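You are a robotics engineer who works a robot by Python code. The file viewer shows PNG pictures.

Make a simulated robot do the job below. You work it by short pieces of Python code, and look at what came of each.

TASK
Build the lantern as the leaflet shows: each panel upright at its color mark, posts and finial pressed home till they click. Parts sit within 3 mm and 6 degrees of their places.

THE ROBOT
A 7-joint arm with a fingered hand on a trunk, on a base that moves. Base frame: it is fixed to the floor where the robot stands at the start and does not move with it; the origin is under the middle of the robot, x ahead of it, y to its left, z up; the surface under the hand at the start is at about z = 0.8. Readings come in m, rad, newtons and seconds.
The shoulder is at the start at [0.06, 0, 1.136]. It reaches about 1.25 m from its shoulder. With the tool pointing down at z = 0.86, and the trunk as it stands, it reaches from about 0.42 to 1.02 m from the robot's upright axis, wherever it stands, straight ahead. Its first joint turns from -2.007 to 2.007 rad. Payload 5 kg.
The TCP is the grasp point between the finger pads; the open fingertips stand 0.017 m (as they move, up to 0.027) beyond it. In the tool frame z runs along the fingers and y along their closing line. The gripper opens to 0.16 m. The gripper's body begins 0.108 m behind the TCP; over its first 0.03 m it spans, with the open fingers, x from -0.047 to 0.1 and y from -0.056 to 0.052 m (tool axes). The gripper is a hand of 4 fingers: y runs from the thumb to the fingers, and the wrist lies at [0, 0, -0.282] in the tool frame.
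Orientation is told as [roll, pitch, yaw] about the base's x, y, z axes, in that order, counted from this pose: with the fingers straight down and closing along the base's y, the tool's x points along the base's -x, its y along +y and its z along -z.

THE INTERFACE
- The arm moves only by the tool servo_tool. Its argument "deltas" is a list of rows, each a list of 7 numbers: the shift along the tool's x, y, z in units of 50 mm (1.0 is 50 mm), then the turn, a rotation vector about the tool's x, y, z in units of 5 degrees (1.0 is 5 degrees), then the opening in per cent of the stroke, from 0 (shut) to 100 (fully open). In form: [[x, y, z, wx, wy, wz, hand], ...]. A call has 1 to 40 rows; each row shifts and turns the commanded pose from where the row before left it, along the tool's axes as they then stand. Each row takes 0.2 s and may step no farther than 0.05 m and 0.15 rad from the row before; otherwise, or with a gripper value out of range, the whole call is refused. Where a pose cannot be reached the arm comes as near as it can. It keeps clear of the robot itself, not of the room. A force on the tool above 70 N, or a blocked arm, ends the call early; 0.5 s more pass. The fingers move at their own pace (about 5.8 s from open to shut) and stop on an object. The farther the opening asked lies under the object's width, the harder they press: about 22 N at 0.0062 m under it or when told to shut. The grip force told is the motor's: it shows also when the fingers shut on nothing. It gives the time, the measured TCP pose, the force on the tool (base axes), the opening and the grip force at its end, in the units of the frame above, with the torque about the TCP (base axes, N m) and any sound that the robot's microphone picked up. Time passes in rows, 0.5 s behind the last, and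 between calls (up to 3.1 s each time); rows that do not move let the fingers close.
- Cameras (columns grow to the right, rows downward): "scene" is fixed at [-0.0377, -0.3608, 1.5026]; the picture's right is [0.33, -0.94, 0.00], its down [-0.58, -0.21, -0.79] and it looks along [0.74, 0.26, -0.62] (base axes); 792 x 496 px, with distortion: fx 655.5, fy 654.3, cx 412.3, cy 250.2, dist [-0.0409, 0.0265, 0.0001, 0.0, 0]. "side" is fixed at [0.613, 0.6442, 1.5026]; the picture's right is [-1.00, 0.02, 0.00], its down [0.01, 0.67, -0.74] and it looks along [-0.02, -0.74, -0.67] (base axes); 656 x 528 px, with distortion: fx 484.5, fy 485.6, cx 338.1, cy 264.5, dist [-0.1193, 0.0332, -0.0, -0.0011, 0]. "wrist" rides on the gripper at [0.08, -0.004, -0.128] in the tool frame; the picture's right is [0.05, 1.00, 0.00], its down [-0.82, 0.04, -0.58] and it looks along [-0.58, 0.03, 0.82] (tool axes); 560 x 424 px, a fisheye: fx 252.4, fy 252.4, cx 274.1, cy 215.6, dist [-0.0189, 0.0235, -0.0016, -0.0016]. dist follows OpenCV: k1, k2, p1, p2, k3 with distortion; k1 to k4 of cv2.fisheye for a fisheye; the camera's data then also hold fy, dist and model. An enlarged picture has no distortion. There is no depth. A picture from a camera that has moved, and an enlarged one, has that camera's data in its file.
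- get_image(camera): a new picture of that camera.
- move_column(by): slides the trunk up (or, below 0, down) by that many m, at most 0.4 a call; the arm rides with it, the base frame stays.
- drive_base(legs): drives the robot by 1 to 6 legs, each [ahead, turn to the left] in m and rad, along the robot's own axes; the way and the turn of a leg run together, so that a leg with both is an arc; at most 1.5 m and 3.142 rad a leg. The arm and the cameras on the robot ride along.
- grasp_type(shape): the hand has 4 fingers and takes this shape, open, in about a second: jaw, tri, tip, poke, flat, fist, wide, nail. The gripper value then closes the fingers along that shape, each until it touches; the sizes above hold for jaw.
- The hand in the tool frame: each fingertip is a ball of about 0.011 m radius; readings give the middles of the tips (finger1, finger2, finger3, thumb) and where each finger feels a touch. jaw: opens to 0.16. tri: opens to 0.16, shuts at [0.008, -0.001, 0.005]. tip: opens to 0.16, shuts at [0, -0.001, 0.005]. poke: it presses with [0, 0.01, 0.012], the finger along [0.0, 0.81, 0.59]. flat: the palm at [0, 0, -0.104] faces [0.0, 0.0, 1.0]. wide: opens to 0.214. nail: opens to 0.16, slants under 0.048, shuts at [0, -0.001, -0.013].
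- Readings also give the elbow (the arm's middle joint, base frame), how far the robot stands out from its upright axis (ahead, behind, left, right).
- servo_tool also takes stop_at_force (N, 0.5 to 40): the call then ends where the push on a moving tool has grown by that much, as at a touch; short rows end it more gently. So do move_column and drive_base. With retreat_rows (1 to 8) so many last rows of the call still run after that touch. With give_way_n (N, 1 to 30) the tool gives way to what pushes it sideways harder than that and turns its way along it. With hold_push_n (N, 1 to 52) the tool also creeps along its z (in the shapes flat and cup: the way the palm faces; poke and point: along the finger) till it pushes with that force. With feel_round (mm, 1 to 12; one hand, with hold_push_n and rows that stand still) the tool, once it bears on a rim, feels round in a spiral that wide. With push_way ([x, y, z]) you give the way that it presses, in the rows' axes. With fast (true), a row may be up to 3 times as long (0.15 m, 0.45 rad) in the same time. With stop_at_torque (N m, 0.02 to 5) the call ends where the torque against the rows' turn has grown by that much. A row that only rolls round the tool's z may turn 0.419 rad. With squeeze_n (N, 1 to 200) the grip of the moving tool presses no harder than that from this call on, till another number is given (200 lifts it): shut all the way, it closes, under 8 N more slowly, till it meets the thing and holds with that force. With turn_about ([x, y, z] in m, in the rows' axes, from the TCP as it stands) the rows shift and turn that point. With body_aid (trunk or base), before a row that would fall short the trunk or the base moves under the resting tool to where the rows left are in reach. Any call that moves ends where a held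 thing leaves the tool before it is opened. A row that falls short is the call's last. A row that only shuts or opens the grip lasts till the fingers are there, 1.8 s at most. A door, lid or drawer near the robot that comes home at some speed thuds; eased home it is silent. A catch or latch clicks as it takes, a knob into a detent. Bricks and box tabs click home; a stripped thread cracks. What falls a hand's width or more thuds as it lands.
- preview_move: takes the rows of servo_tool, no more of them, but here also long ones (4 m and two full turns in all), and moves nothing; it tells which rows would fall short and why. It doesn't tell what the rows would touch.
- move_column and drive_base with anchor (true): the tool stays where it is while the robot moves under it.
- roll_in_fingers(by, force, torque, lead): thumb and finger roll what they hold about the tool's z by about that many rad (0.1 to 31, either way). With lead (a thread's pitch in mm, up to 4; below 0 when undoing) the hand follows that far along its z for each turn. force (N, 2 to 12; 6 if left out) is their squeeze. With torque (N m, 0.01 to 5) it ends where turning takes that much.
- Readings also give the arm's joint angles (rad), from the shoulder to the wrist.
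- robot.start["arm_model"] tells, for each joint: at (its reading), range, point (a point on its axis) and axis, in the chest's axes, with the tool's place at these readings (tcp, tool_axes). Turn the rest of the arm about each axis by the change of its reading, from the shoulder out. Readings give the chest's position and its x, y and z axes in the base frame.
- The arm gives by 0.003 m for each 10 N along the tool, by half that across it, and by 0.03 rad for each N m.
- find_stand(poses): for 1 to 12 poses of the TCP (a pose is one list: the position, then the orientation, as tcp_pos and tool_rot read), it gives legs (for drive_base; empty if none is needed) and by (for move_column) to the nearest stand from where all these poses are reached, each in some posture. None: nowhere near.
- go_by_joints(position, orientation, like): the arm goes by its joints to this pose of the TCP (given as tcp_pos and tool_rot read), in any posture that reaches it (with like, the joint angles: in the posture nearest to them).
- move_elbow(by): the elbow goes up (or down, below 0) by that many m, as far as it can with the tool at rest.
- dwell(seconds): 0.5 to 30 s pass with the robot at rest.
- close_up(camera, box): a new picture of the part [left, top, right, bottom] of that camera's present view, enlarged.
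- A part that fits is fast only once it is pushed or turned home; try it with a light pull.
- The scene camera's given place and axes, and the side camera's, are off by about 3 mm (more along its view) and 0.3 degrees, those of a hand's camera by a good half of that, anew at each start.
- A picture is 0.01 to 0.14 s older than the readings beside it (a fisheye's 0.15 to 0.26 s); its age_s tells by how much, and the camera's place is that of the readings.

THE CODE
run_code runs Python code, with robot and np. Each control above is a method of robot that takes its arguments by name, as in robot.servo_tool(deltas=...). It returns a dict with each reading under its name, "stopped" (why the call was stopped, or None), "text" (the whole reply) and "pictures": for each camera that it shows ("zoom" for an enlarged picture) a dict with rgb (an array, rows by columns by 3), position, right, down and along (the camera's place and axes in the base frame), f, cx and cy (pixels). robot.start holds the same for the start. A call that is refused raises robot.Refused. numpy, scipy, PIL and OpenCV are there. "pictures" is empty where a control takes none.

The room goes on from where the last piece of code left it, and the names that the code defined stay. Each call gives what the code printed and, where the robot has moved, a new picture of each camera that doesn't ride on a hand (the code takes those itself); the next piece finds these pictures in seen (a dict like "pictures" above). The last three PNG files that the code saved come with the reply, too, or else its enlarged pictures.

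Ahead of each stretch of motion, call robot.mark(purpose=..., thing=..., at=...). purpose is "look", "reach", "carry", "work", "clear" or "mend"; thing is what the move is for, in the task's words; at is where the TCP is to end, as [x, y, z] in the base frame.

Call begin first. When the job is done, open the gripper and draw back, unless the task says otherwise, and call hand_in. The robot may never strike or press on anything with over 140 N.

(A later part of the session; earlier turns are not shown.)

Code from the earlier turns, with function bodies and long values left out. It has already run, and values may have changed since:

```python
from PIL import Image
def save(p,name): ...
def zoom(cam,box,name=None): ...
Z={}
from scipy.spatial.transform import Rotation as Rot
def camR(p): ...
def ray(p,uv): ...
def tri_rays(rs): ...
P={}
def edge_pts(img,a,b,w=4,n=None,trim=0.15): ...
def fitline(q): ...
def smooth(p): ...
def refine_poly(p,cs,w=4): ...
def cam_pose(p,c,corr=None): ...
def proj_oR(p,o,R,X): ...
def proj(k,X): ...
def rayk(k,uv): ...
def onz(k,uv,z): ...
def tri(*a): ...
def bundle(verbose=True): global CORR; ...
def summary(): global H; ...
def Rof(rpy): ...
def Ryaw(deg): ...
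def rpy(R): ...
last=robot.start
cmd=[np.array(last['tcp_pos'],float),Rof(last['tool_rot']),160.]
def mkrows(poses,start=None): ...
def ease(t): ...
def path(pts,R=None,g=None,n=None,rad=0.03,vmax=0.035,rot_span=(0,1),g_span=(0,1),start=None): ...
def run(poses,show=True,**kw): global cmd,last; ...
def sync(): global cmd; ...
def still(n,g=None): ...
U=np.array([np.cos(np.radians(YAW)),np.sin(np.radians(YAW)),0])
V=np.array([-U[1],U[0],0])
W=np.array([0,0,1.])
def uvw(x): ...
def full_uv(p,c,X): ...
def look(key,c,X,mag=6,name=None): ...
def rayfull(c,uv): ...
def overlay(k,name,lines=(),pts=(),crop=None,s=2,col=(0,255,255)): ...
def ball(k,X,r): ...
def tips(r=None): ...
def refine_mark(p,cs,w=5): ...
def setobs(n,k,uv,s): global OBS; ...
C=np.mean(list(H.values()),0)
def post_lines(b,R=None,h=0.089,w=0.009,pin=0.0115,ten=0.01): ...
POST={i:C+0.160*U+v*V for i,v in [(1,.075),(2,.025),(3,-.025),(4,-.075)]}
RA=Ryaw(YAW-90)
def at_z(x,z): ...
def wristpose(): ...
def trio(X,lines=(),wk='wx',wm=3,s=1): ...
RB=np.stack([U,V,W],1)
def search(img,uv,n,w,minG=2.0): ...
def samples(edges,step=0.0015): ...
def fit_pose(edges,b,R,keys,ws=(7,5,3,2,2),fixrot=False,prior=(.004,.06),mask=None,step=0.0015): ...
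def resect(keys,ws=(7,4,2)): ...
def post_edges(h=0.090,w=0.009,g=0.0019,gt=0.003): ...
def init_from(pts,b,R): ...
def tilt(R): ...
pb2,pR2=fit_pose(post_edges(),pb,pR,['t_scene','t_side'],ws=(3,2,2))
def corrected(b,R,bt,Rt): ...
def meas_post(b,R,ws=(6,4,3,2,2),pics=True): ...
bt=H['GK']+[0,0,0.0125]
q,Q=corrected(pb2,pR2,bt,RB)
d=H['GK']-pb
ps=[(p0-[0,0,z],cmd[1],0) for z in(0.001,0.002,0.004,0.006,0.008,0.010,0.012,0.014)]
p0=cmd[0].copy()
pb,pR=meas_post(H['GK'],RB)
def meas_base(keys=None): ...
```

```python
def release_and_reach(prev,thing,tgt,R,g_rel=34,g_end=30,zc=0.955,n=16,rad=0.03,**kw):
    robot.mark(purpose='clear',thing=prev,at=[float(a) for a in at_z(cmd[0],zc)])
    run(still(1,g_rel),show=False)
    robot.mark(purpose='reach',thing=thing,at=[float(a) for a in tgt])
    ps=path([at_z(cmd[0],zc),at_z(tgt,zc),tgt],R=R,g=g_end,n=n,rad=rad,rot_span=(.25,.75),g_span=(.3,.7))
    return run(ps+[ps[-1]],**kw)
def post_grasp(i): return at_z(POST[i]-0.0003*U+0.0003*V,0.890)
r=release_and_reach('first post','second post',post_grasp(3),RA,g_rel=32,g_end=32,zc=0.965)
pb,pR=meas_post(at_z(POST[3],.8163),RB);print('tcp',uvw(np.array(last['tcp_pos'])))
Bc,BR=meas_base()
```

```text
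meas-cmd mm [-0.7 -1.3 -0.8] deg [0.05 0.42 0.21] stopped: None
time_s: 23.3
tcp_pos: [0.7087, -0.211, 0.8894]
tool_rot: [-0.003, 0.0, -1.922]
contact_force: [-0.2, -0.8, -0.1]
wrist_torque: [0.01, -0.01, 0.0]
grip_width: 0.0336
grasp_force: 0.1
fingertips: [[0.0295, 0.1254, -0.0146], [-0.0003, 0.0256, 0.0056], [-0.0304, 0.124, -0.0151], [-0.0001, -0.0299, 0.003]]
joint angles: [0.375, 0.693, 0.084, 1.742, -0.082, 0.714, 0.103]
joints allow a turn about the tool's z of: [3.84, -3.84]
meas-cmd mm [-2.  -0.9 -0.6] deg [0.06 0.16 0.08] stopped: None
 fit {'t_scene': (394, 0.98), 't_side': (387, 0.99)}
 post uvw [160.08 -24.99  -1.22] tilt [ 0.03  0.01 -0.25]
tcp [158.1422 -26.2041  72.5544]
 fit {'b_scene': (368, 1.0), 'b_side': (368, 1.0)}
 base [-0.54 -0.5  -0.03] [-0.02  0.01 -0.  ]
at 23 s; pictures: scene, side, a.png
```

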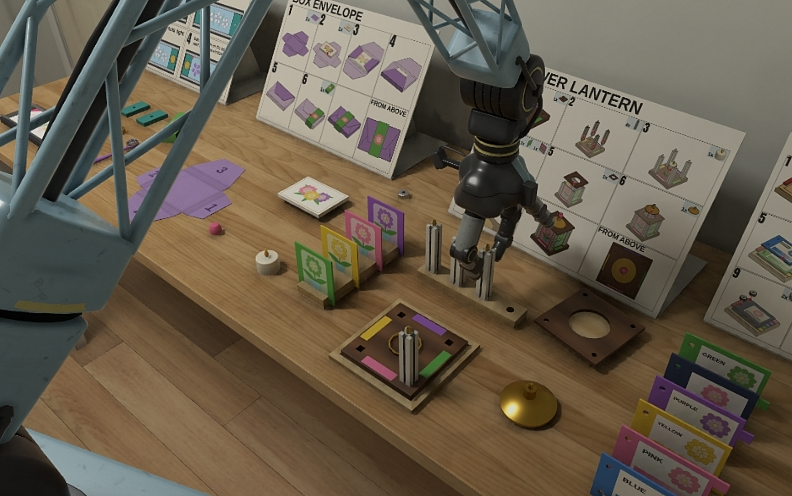

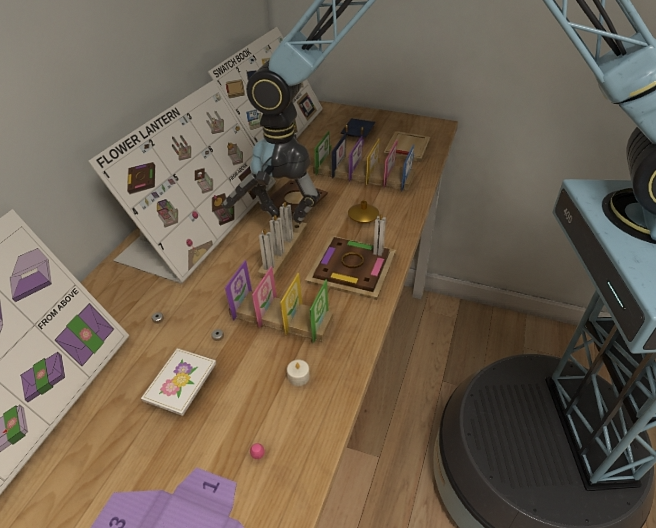

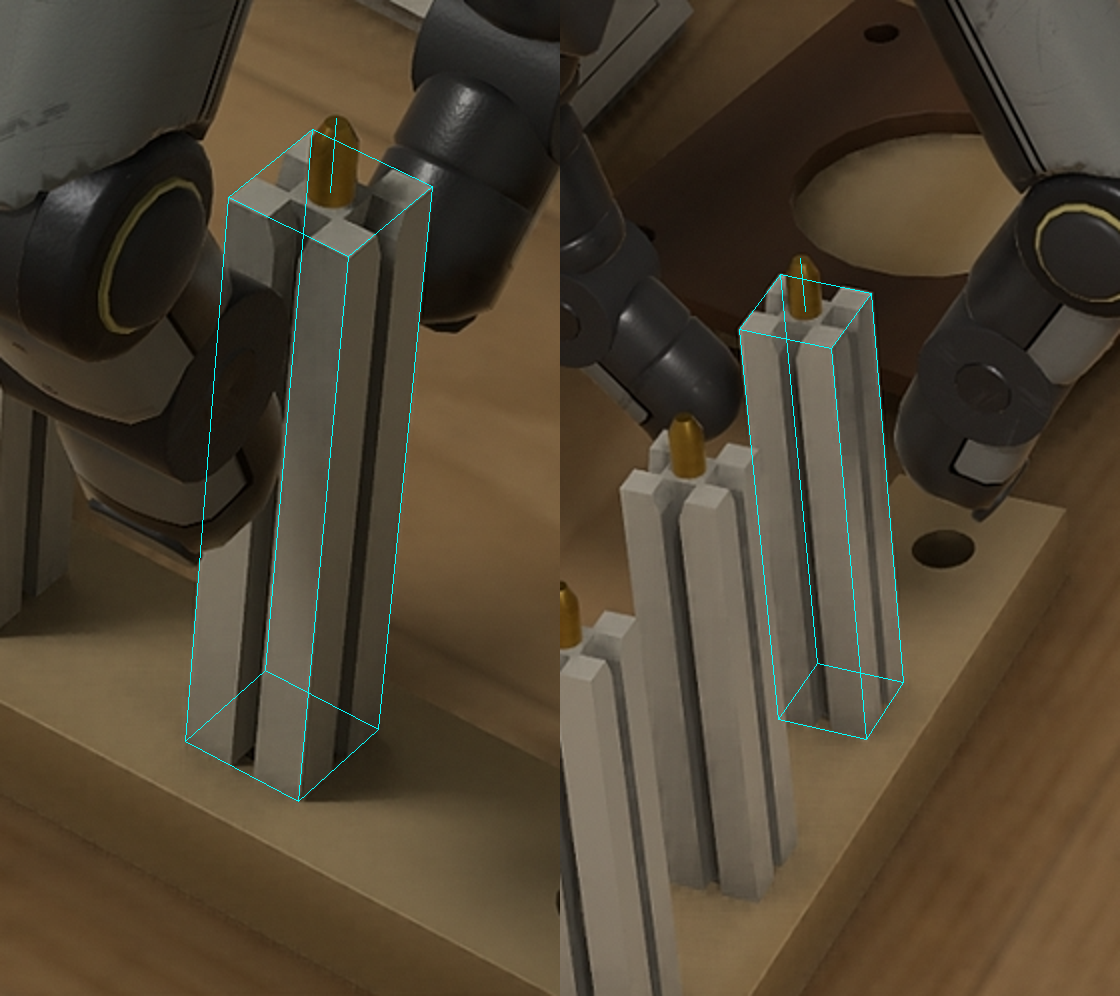

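```python
CAMT=np.array([0.0815,-0.0045,-0.1285])
p_=Z['w0_top'];RCT=Rof(robot.start['tool_rot']).T@camR(p_)
def now():
    p=robot.get_image(camera='wrist')['pictures']['wrist'];R=camR(p)@RCT.T;return p['position']-R@CAMT,R
def grip_post(pb):
    t,_=now();d=pb-t;d[2]=0;print('now',uvw(t),'corr',d*1000)
    if np.linalg.norm(d)<0.0007:d*=0
    q=cmd[0]+0.8*d
    r=run([(q,cmd[1],26),(q,cmd[1],0),(q,cmd[1],0)])
    return meas_post(pb,Rot.from_rotvec(np.radians(1)*V).as_matrix()@RB)
pb,pR=grip_post(pb)
```

```text
now [159.4276 -25.4497  72.6869] corr [0.7687 0.2088 0.    ]
time_s: 25.6
tcp_pos: [0.7113, -0.2095, 0.8902]
tool_rot: [-0.001, 0.0, -1.922]
contact_force: [0.3, 0.5, 0.3]
mean force: [0.05, -0.25, -0.21]
wrist_torque: [-0.02, -0.01, 0.0]
grip_width: 0.0143
grasp_force: 22.9
fingertips: [[0.0307, 0.1064, -0.0011], [0.0003, 0.0161, 0.0056], [-0.0298, 0.1074, -0.0021], [-0.0005, -0.0199, 0.0029]]
touch: [-, [0.0, 0.0091, 0.0052], -, [-0.0001, -0.009, 0.0038]]
joint angles: [0.375, 0.693, 0.084, 1.74, -0.082, 0.712, 0.103]
joints allow a turn about the tool's z of: [3.84, -3.84]
meas-cmd mm [0.  0.5 0.2] deg [0.02 0.05 0.08] stopped: None
 fit {'t_scene': (378, 0.97), 't_side': (345, 0.96)}
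 post uvw [158.99 -24.86  -0.07] tilt [ 0.07  1.01 -0.  ]
at 26 s; pictures: scene, side, a.png
```

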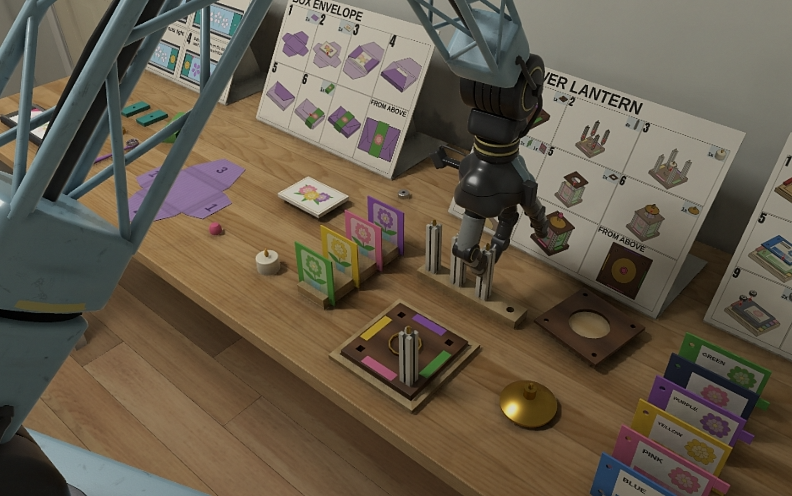

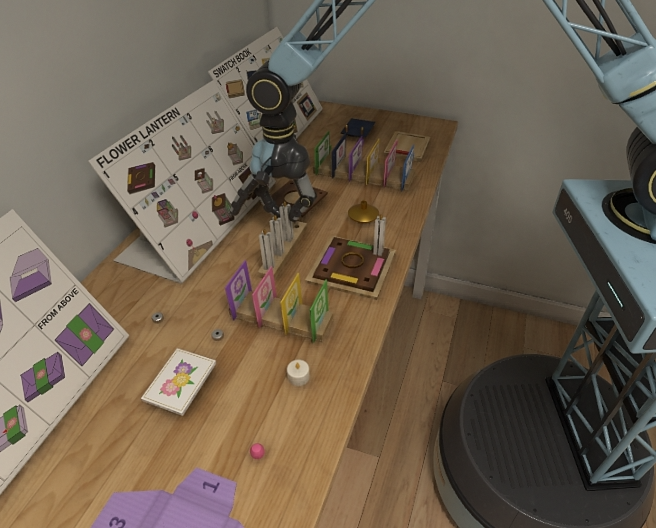

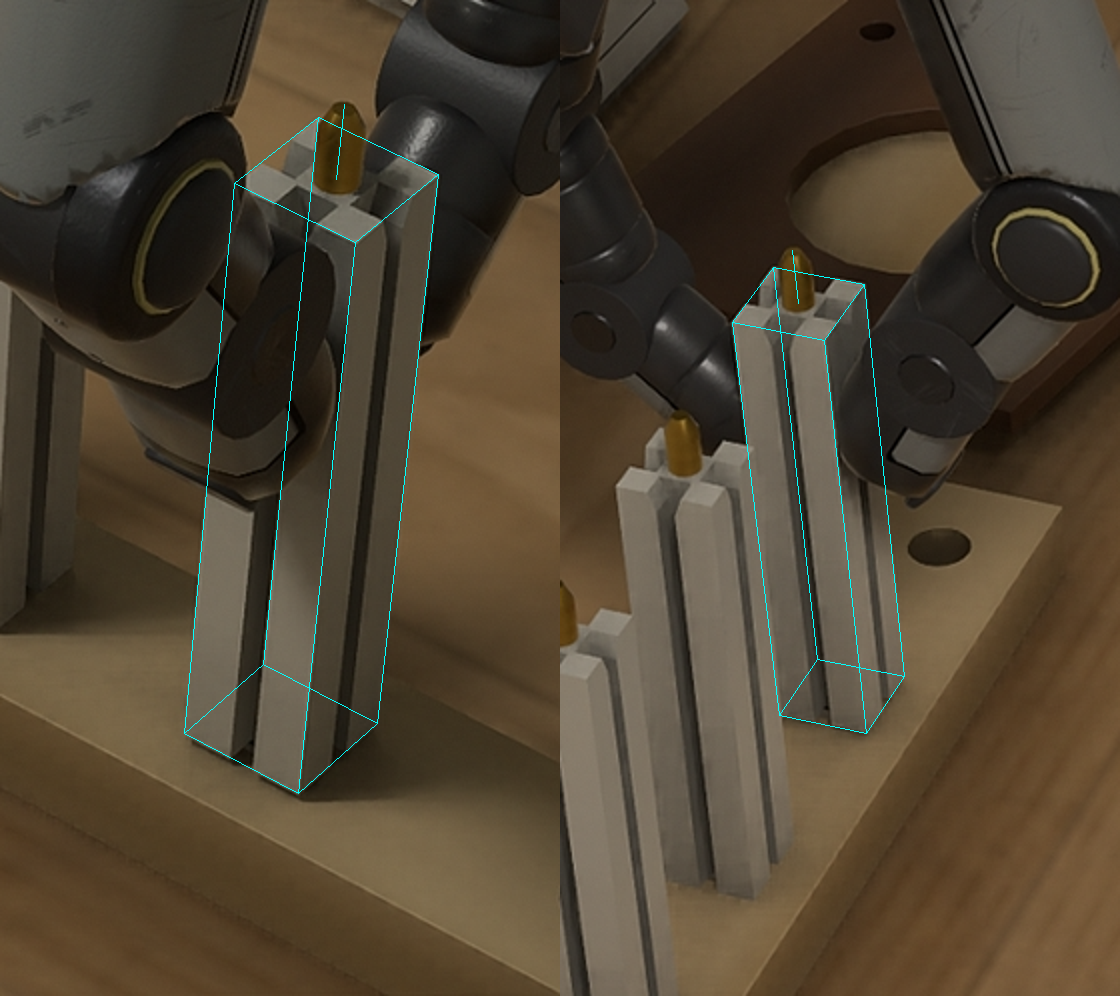

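```python
HL={k:RB.T@(H[k]-C) for k in H}
def hole(k): return at_z(Bc+BR@HL[k],C[2])
def flat(R): return RB@Rot.from_rotvec([0,0,np.radians(tilt(R)[2])]).as_matrix()
def carry_post(thing,k,pb,pR,zc):
    bt=hole(k)+[0,0,.014];q,Q=corrected(pb,pR,bt,flat(BR))
    robot.mark(purpose='carry',thing=thing,at=[float(a) for a in q-[0,0,.014]])
    L=np.linalg.norm(q-cmd[0])
    ps=path([at_z(cmd[0],zc),at_z(q,zc),q],R=Q,n=int(10+L*40),rad=0.03,rot_span=(.25,.8))
    run(ps+[ps[-1]]);print('now-cmd',(now()[0]-cmd[0])*1000)
    b,R=meas_post(bt,RB,ws=(8,6,4,3,2,2));print(' off hole',(RB.T@(b-hole(k))*1000).round(2));return b,R
pb,pR=carry_post('second post','PG',pb,pR,0.935)
```

```text
time_s: 29.0
tcp_pos: [0.5945, -0.1888, 0.9031]
tool_rot: [0.01, 0.0, -1.919]
contact_force: [0.6, -0.2, 0.3]
wrist_torque: [-0.02, -0.02, 0.0]
grip_width: 0.0143
grasp_force: 21.8
fingertips: [[0.0298, 0.1029, 0.0018], [0.0003, 0.0161, 0.0056], [-0.0307, 0.1004, 0.0037], [-0.0005, -0.0199, 0.0029]]
touch: [-, [-0.0004, 0.009, 0.0049], -, [-0.0001, -0.0086, 0.0036]]
joint angles: [0.407, 0.508, 0.079, 2.068, -0.072, 0.557, 0.072]
joints allow a turn about the tool's z of: [4.014, -4.014]
meas-cmd mm [-1.   0.4 -1. ] deg [0.22 0.38 0.25] stopped: None
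now-cmd [-2.1216 -0.886  -0.2048]
 fit {'t_scene': (361, 0.98), 't_side': (394, 0.98)}
 post uvw [ 41.97 -45.48  14.34] tilt [0.13 0.91 0.17]
 off hole [-2.47 -0.01 14.34]
at 29 s; pictures: scene, side, a.png
```

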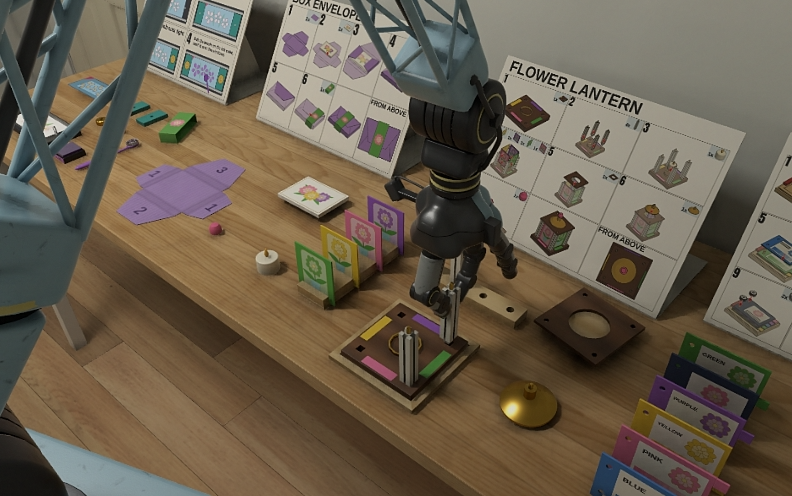

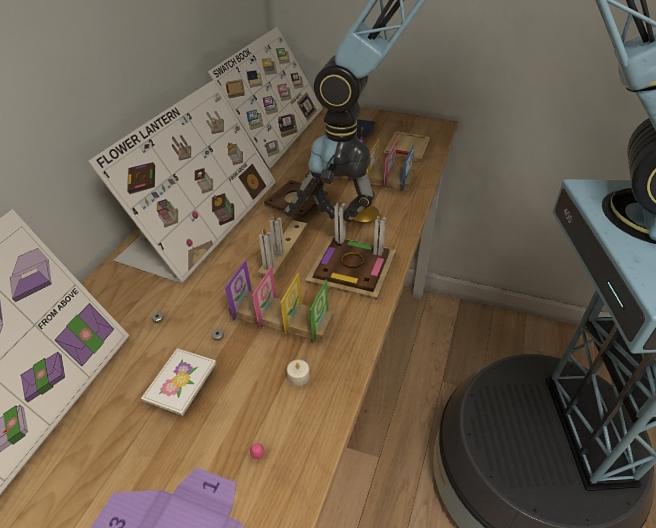

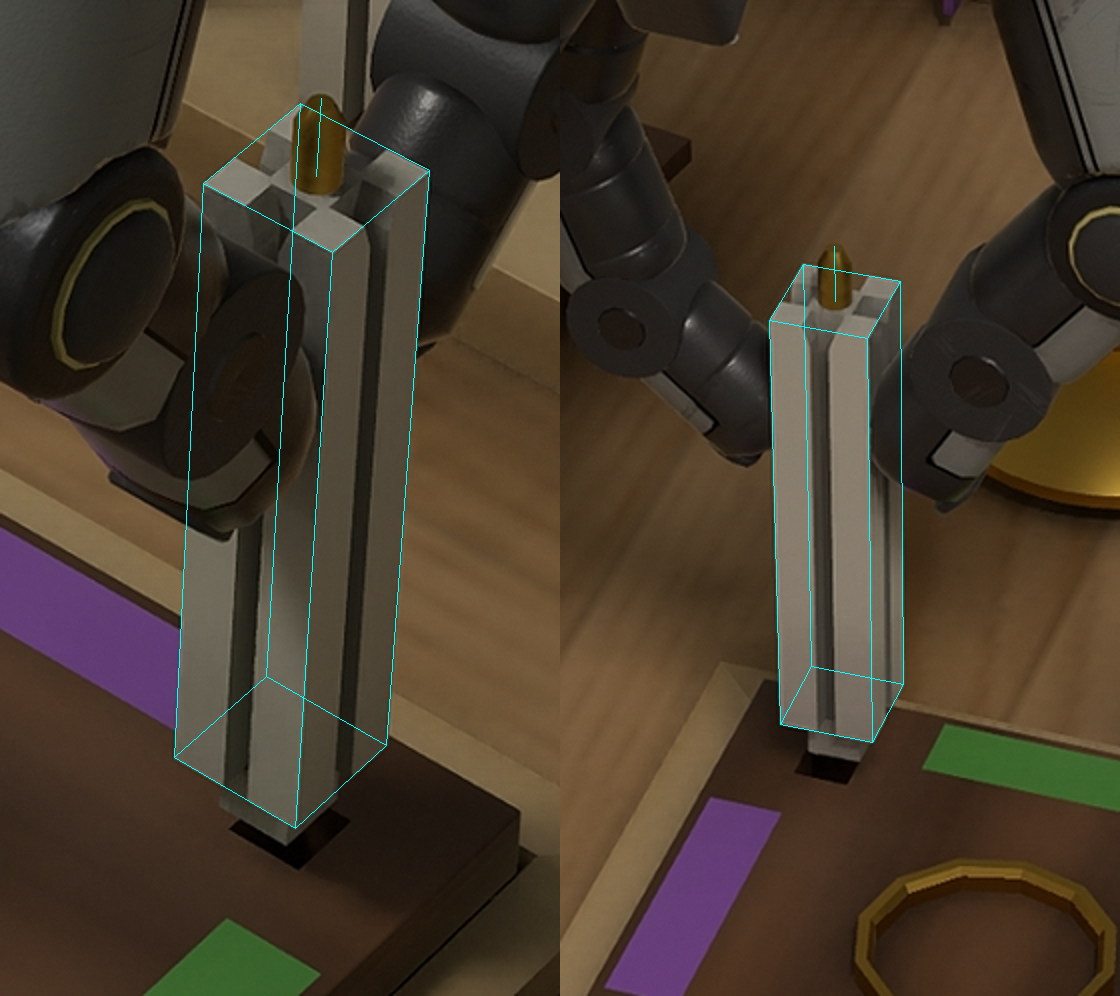

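```python
def insert_post(thing,k,b,R):
    foot=lambda b,R:(RB.T@(b-R[:,2]*.009-hole(k))*1000)
    if np.linalg.norm(foot(b,R)[:2])>0.9 or np.abs(tilt(R)[:2]).max()>.6:
        bt=hole(k)+[0,0,.0112];q,Q=corrected(b,R,bt,flat(BR));ps=path([q],R=Q,n=2);run(ps+[ps[-1]],show=False)
        b,R=meas_post(bt,RB);print(' foot',foot(b,R))
        if np.linalg.norm(foot(b,R)[:2])>1.2: return b,R
    d=hole(k)-b;h=-d[2];d[2]=0;p0=cmd[0]+d*.7;z0=now()[0][2]
    robot.mark(purpose='work',thing=thing,at=[float(a) for a in p0-[0,0,h]])
    zs=np.r_[.001,np.linspace(.002,h+.0025,7)]
    r=run([(p0-[0,0,z],cmd[1],0) for z in zs],stop_at_force=8)
    b,R=meas_post(hole(k)+[0,0,max(0,h-(z0-last['tcp_pos'][2]))],RB);return b,R
pb,pR=insert_post('second post','PG',pb,pR)
Bc,BR=meas_base()
```

```text
meas-cmd mm [-0.7 -0.8 -0.8] deg [0.41 0.18 0.36] stopped: None
 fit {'t_scene': (351, 0.99), 't_side': (393, 0.99)}
 post uvw [ 45.36 -44.74  11.47] tilt [ 0.04 -0.14  0.15]
 foot [0.9555 0.7383 2.4724]
 fit {'b_scene': (357, 0.99), 'b_side': (368, 1.0)}
 base [-0.54 -0.5  -0.03] [-0.02  0.02 -0.01]
at 30 s; pictures: scene, side, a.png
```

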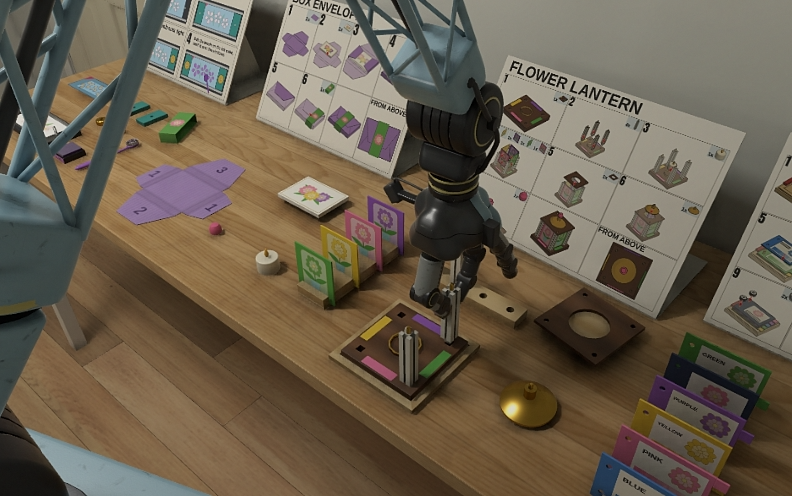

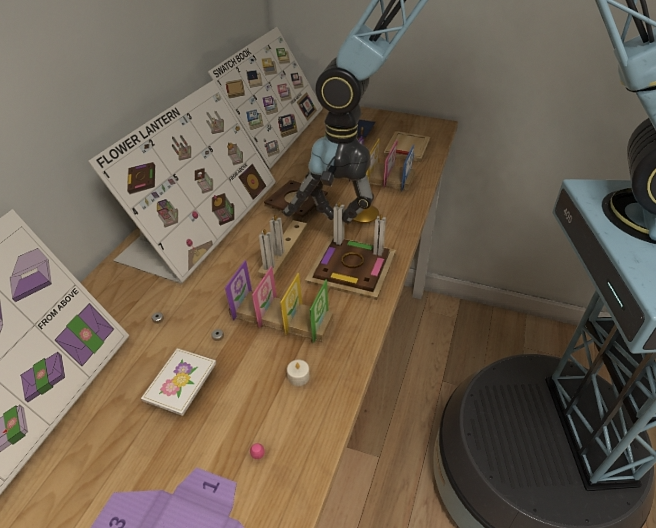

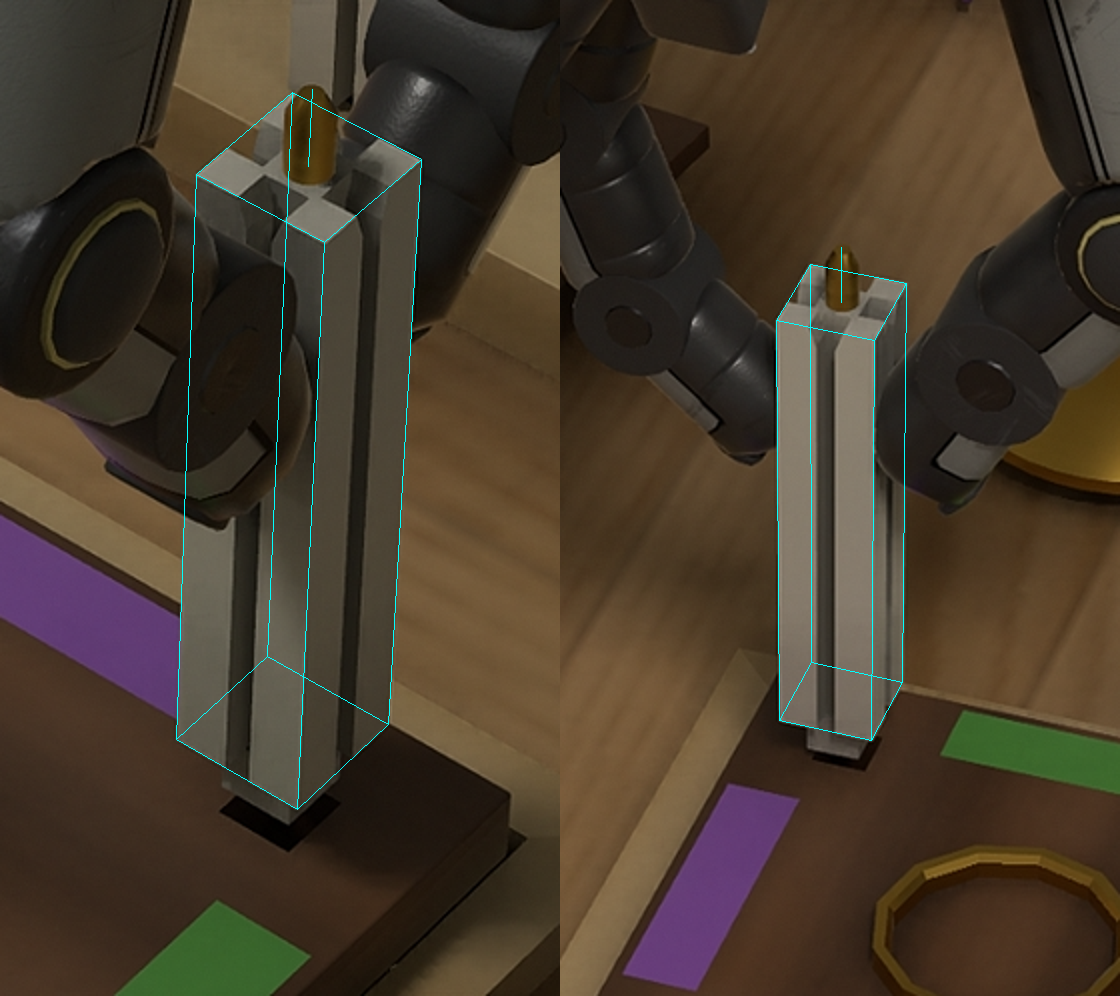

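```python
def press_post(thing,k,b):
    d=hole(k)-b;h=-d[2];d[2]=0;p0=cmd[0]+d*.75;z0=now()[0][2]
    robot.mark(purpose='work',thing=thing,at=[float(a) for a in p0-[0,0,h]])
    zs=np.r_[.001,np.linspace(.002,h+.0025,7)]
    r=run([(p0-[0,0,z],cmd[1],0) for z in zs],stop_at_force=8)
    return meas_post(hole(k)+[0,0,max(0,h-(z0-last['tcp_pos'][2]))],RB)
def insert_post(thing,k,b,R):
    foot=lambda b,R:(RB.T@(b-R[:,2]*.009-hole(k))*1000)
    if np.abs(foot(b,R)[:2]).max()>1.2 or np.abs(tilt(R)[:2]).max()>.6:
        bt=hole(k)+[0,0,.0112];q,Q=corrected(b,R,bt,flat(BR));ps=path([q],R=Q,n=2);run(ps+[ps[-1]],show=False)
        b,R=meas_post(bt,RB);print(' foot',foot(b,R))
        if np.abs(foot(b,R)[:2]).max()>1.4: return b,R
    return press_post(thing,k,b)
pb,pR=press_post('second post','PG',pb)
Bc,BR=meas_base()
```

```text
time_s: 31.6
tcp_pos: [0.5959, -0.1908, 0.8884]
tool_rot: [0.032, -0.003, -1.92]
contact_force: [0.3, 1.3, 3.6]
wrist_torque: [0.02, 0.0, -0.03]
grip_width: 0.0143
grasp_force: 21.8
fingertips: [[0.0298, 0.1029, 0.0018], [0.0003, 0.0161, 0.0056], [-0.0307, 0.1004, 0.0037], [-0.0005, -0.0199, 0.0029]]
touch: [-, [0.0004, 0.0088, 0.005], -, [0.0003, -0.0095, 0.0031]]
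joint angles: [0.412, 0.529, 0.086, 2.082, -0.093, 0.503, 0.089]
joints allow a turn about the tool's z of: [4.014, -4.014]
heard: snap
meas-cmd mm [-0.  -1.   1.4] deg [0.06 0.07 0.36] stopped: None
 fit {'t_scene': (358, 0.98), 't_side': (389, 0.99)}
 post uvw [ 44.44 -45.62  -0.03] tilt [0.12 0.03 0.19]
 fit {'b_scene': (356, 0.99), 'b_side': (368, 1.0)}
 base [-0.52 -0.55 -0.05] [-0.02  0.02 -0.03]
at 32 s; pictures: scene, side, a.png
```

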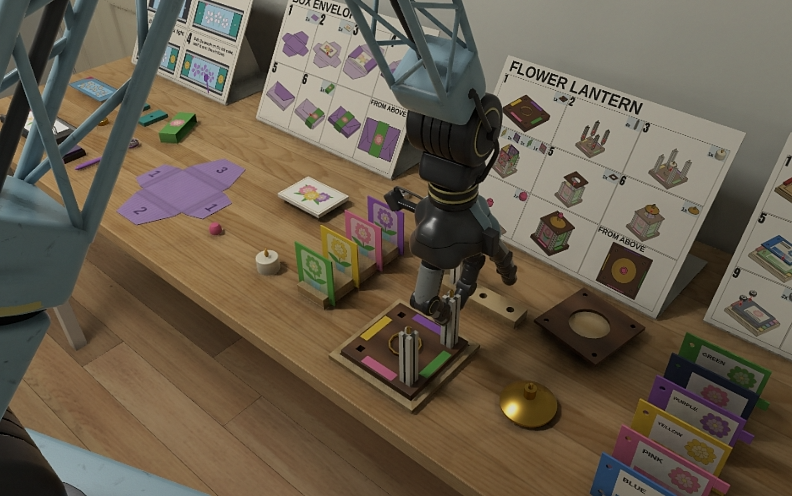

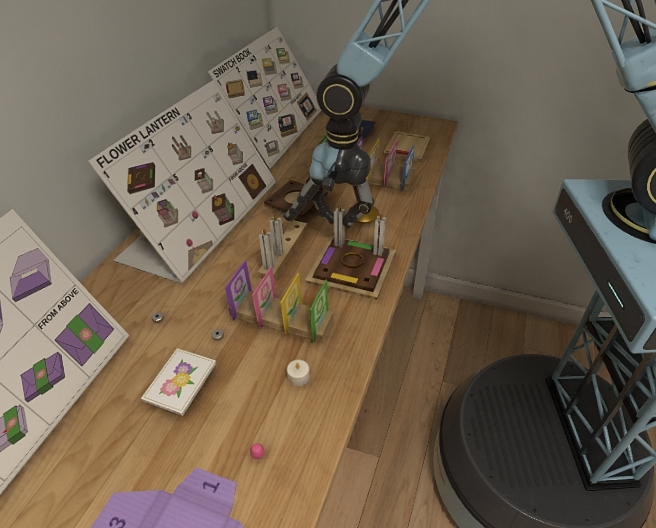

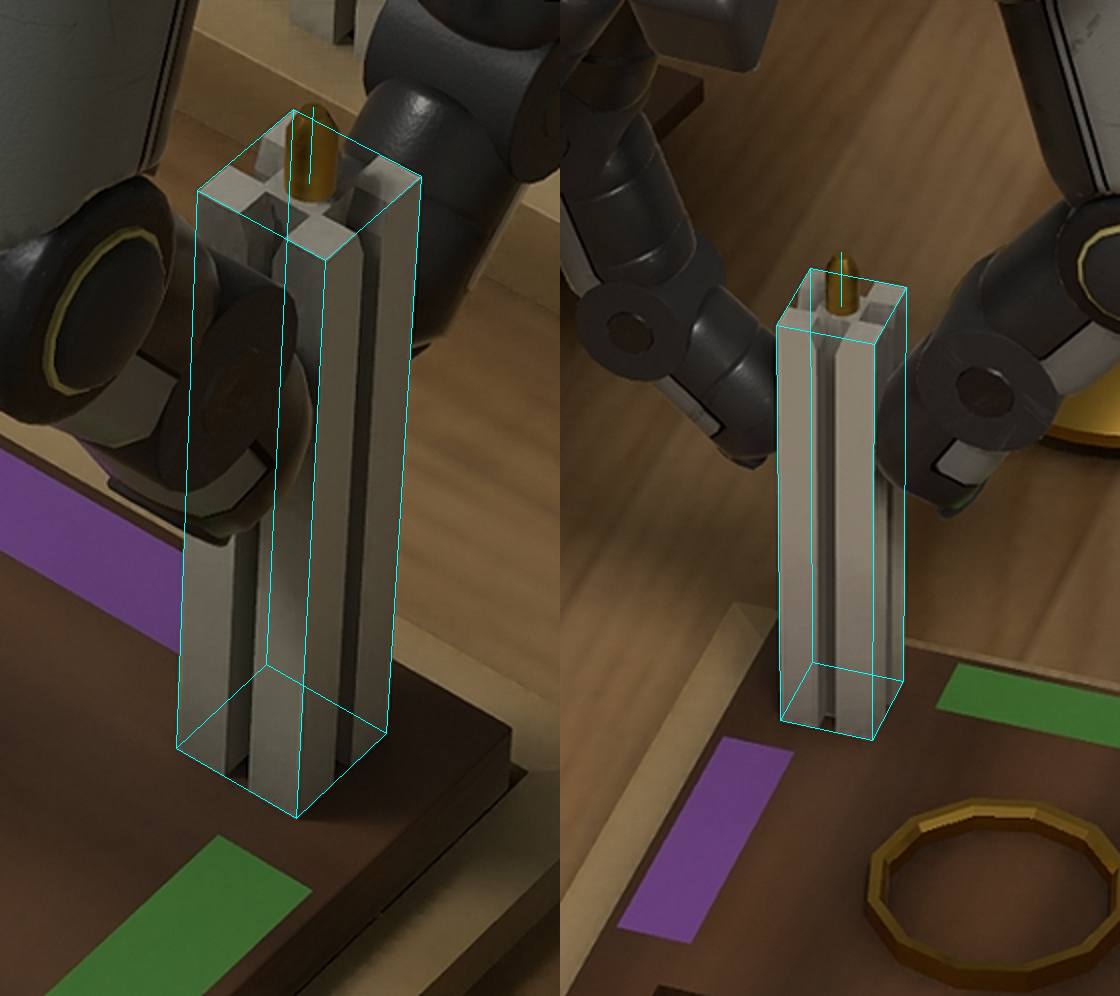

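```python
def post_grasp(i): return at_z(POST[i]+0.0001*U+0.0003*V,0.890)
r=release_and_reach('second post','third post',post_grasp(2),RA,g_rel=30,g_end=30,zc=0.965,n=15)
pb,pR=meas_post(at_z(POST[2],.8156),RB)
Bc,BR=meas_base()
assert r['stopped'] is None and np.abs(tilt(pR)).max()<2 and np.linalg.norm((pb-now()[0])[:2])<.003
pb,pR=grip_post(pb)
```

```text
meas-cmd mm [ 0.1 -0.9  1.5] deg [0.26 0.11 0.36] stopped: None
time_s: 37.6
tcp_pos: [0.7272, -0.1641, 0.8886]
tool_rot: [0.0, 0.001, -1.921]
contact_force: [0.1, -0.6, 0.4]
wrist_torque: [-0.04, -0.01, 0.0]
grip_width: 0.0321
grasp_force: 0.0
fingertips: [[0.0293, 0.1249, -0.0147], [0.0006, 0.0262, 0.0053], [-0.0301, 0.1218, -0.0119], [-0.0005, -0.0279, 0.0032]]
joint angles: [0.302, 0.696, 0.082, 1.733, -0.08, 0.716, 0.173]
joints allow a turn about the tool's z of: [3.665, -3.84]
meas-cmd mm [-1.1 -0.8 -1.4] deg [ 0.05 -0.02  0.13] stopped: None
 fit {'t_scene': (380, 0.98), 't_side': (422, 0.99)}
 post uvw [160.02  25.03  -1.13] tilt [ 0.02  0.04 -0.18]
 fit {'b_scene': (355, 1.0), 'b_side': (368, 1.0)}
 base [-0.53 -0.56 -0.03] [-0.03  0.01 -0.04]
now [159.1322  24.3834  72.2663] corr [1.0532 0.3003 0.    ]
time_s: 40.0
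tcp_pos: [0.7284, -0.1643, 0.89]
tool_rot: [0.001, 0.001, -1.921]
contact_force: [-0.5, 0.2, -0.3]
mean force: [0.16, -0.23, -0.23]
wrist_torque: [-0.02, 0.02, 0.03]
grip_width: 0.014
grasp_force: 22.3
fingertips: [[0.0305, 0.1047, -0.0012], [0.0002, 0.0151, 0.0055], [-0.0304, 0.1034, 0.0008], [-0.001, -0.0189, 0.0032]]
touch: [-, [0.0001, 0.0086, 0.0059], -, [0.0003, -0.0093, 0.0042]]
joint angles: [0.3, 0.698, 0.082, 1.731, -0.079, 0.716, 0.175]
joints allow a turn about the tool's z of: [3.665, -3.84]
meas-cmd mm [-0.8 -1.2  0. ] deg [ 0.03 -0.07  0.13] stopped: None
 fit {'t_scene': (364, 0.96), 't_side': (365, 0.93)}
 post uvw [158.95  25.2   -0.23] tilt [0.12 0.94 0.04]
at 40 s; pictures: scene, side, a.png
```

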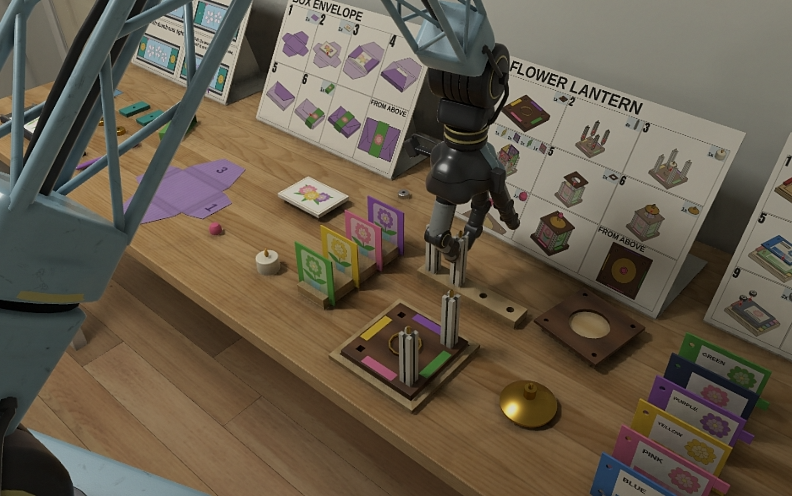

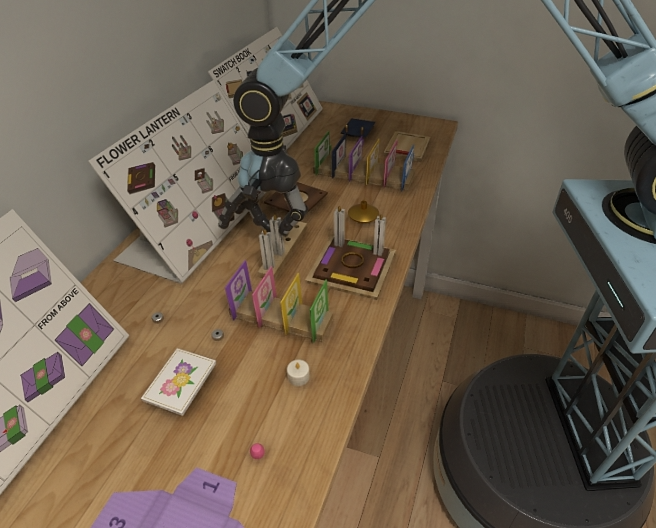

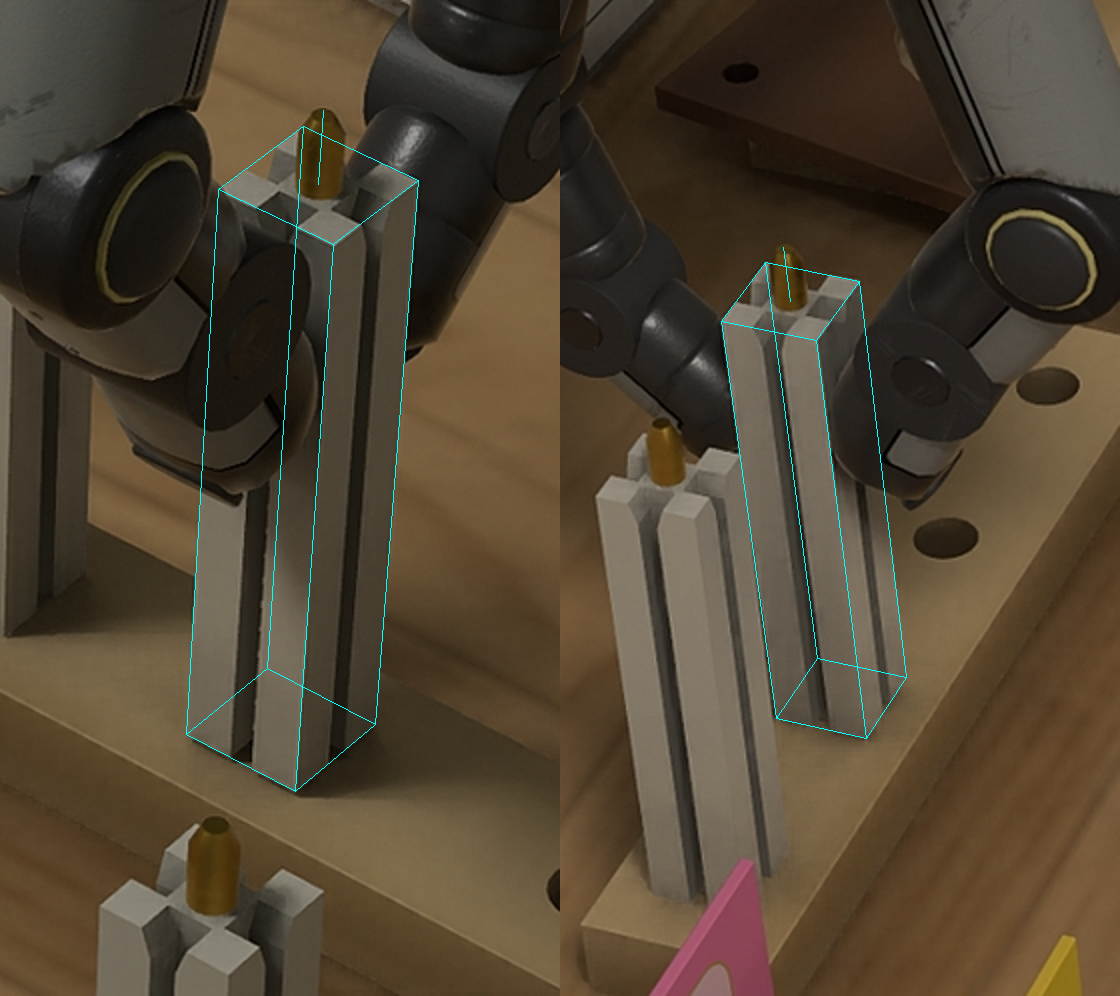

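```python
def predict(pb,pR,deg=.9):
    D=Rot.from_rotvec(np.radians(deg)*V).as_matrix();g=pb+pR[:,2]*.069;return g+D@(pb-g),D@pR
pb,pR=carry_post('third post','KY',*predict(pb,pR),0.955)
assert last['stopped'] is None and np.linalg.norm((pb-hole('KY'))[:2])<.003
```

```text
time_s: 44.0
tcp_pos: [0.543, -0.0733, 0.9023]
tool_rot: [0.027, -0.001, -1.921]
contact_force: [-0.5, -0.8, -0.6]
wrist_torque: [0.02, -0.07, -0.02]
grip_width: 0.0141
grasp_force: 21.9
fingertips: [[0.0296, 0.098, 0.0049], [0.0002, 0.0151, 0.0055], [-0.0302, 0.1042, 0.0009], [-0.001, -0.0189, 0.0032]]
touch: [-, [-0.0004, 0.008, 0.0062], -, [-0.0001, -0.0095, 0.0038]]
joint angles: [0.234, 0.405, 0.094, 2.274, -0.099, 0.44, 0.293]
joints allow a turn about the tool's z of: [3.84, -4.363]
meas-cmd mm [ 0.2  0.6 -2. ] deg [0.15 0.25 0.21] stopped: None
now-cmd [-1.8717 -1.3501 -1.0522]
 fit {'t_scene': (365, 0.98), 't_side': (389, 0.99)}
 post uvw [-45.92  44.22  13.4 ] tilt [0.03 0.23 0.2 ]
 off hole [-0.45 -0.22 13.4 ]
at 44 s; pictures: scene, side, a.png
```

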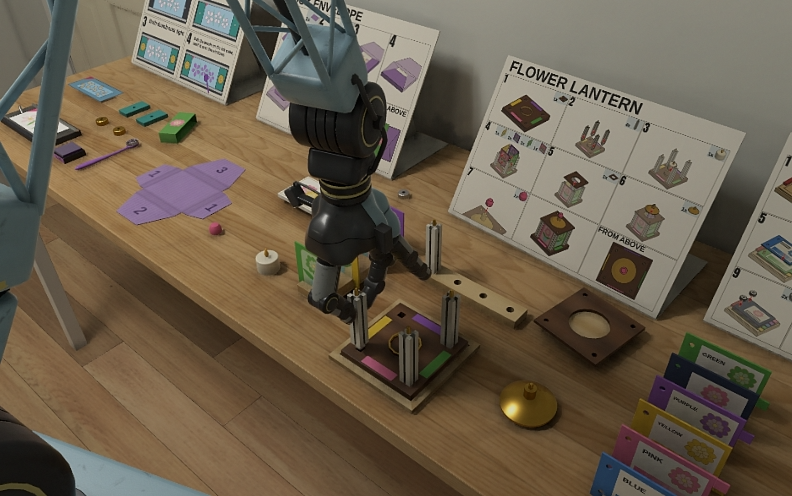

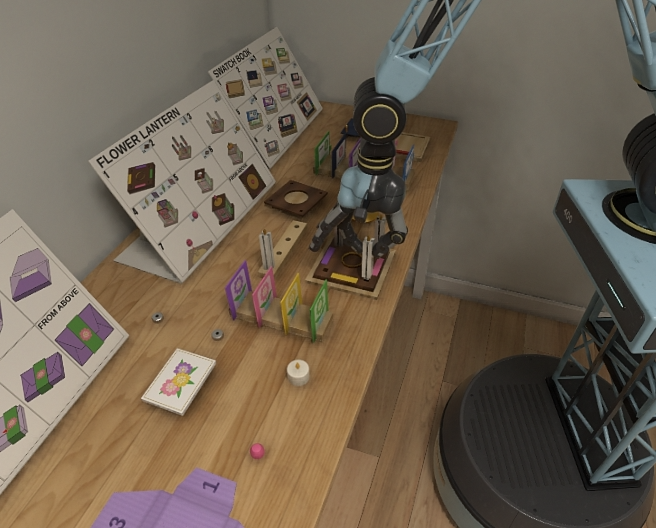

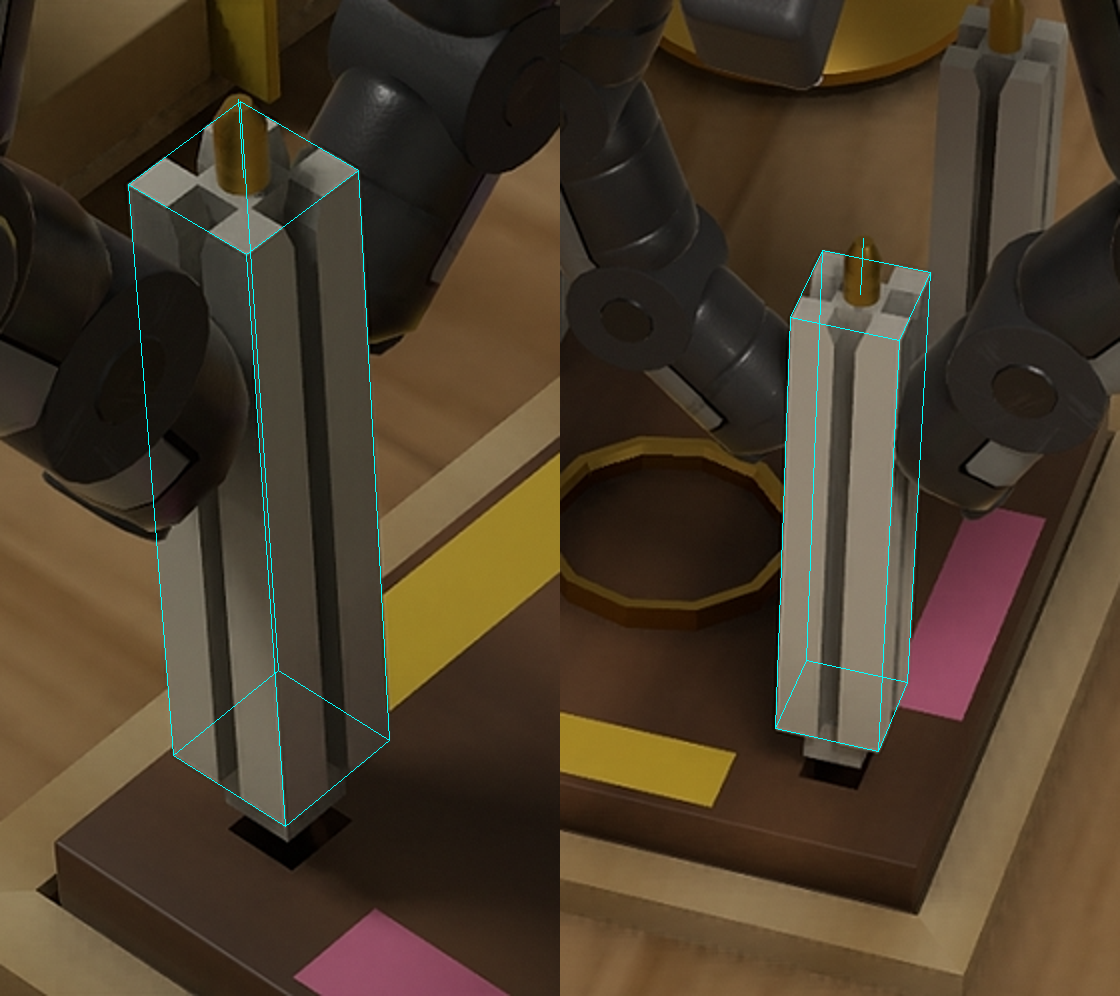

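```python
pb,pR=insert_post('third post','KY',pb,pR)
Bc,BR=meas_base()
look('h_side','side',np.array(last['tcp_pos'])+[0,0,.06]+.02*U,3.5,'b.png');look('h_scene','scene',np.array(last['tcp_pos'])+[0,0,.06]+.02*U,3,'c.png');hpose=(np.array(last['tcp_pos']),Rof(last['tool_rot']))
```

```text
time_s: 46.0
tcp_pos: [0.5421, -0.0745, 0.8894]
tool_rot: [0.027, -0.001, -1.922]
contact_force: [0.3, -0.8, 2.8]
wrist_torque: [0.01, -0.01, -0.03]
grip_width: 0.0136
grasp_force: 21.8
fingertips: [[0.0296, 0.098, 0.0049], [0.0001, 0.0154, 0.0064], [-0.0302, 0.1042, 0.0009], [-0.001, -0.0189, 0.0032]]
touch: [-, [-0.0001, 0.0079, 0.0059], -, [-0.0005, -0.0098, 0.0041]]
joint angles: [0.227, 0.431, 0.087, 2.278, -0.105, 0.408, 0.298]
joints allow a turn about the tool's z of: [3.84, -4.363]
heard: snap
meas-cmd mm [-1.1 -0.7  1. ] deg [0.15 0.25 0.15] stopped: None
 fit {'t_scene': (369, 0.98), 't_side': (389, 0.98)}
 post uvw [-45.47  44.47  -0.05] tilt [-0.05  0.09  0.16]
 fit {'b_scene': (337, 0.98), 'b_side': (300, 0.89)}
 base [-0.57 -0.46 -0.03] [-0.03  0.04 -0.07]
at 46 s; pictures: scene, side, a.png, b.png, c.png
```

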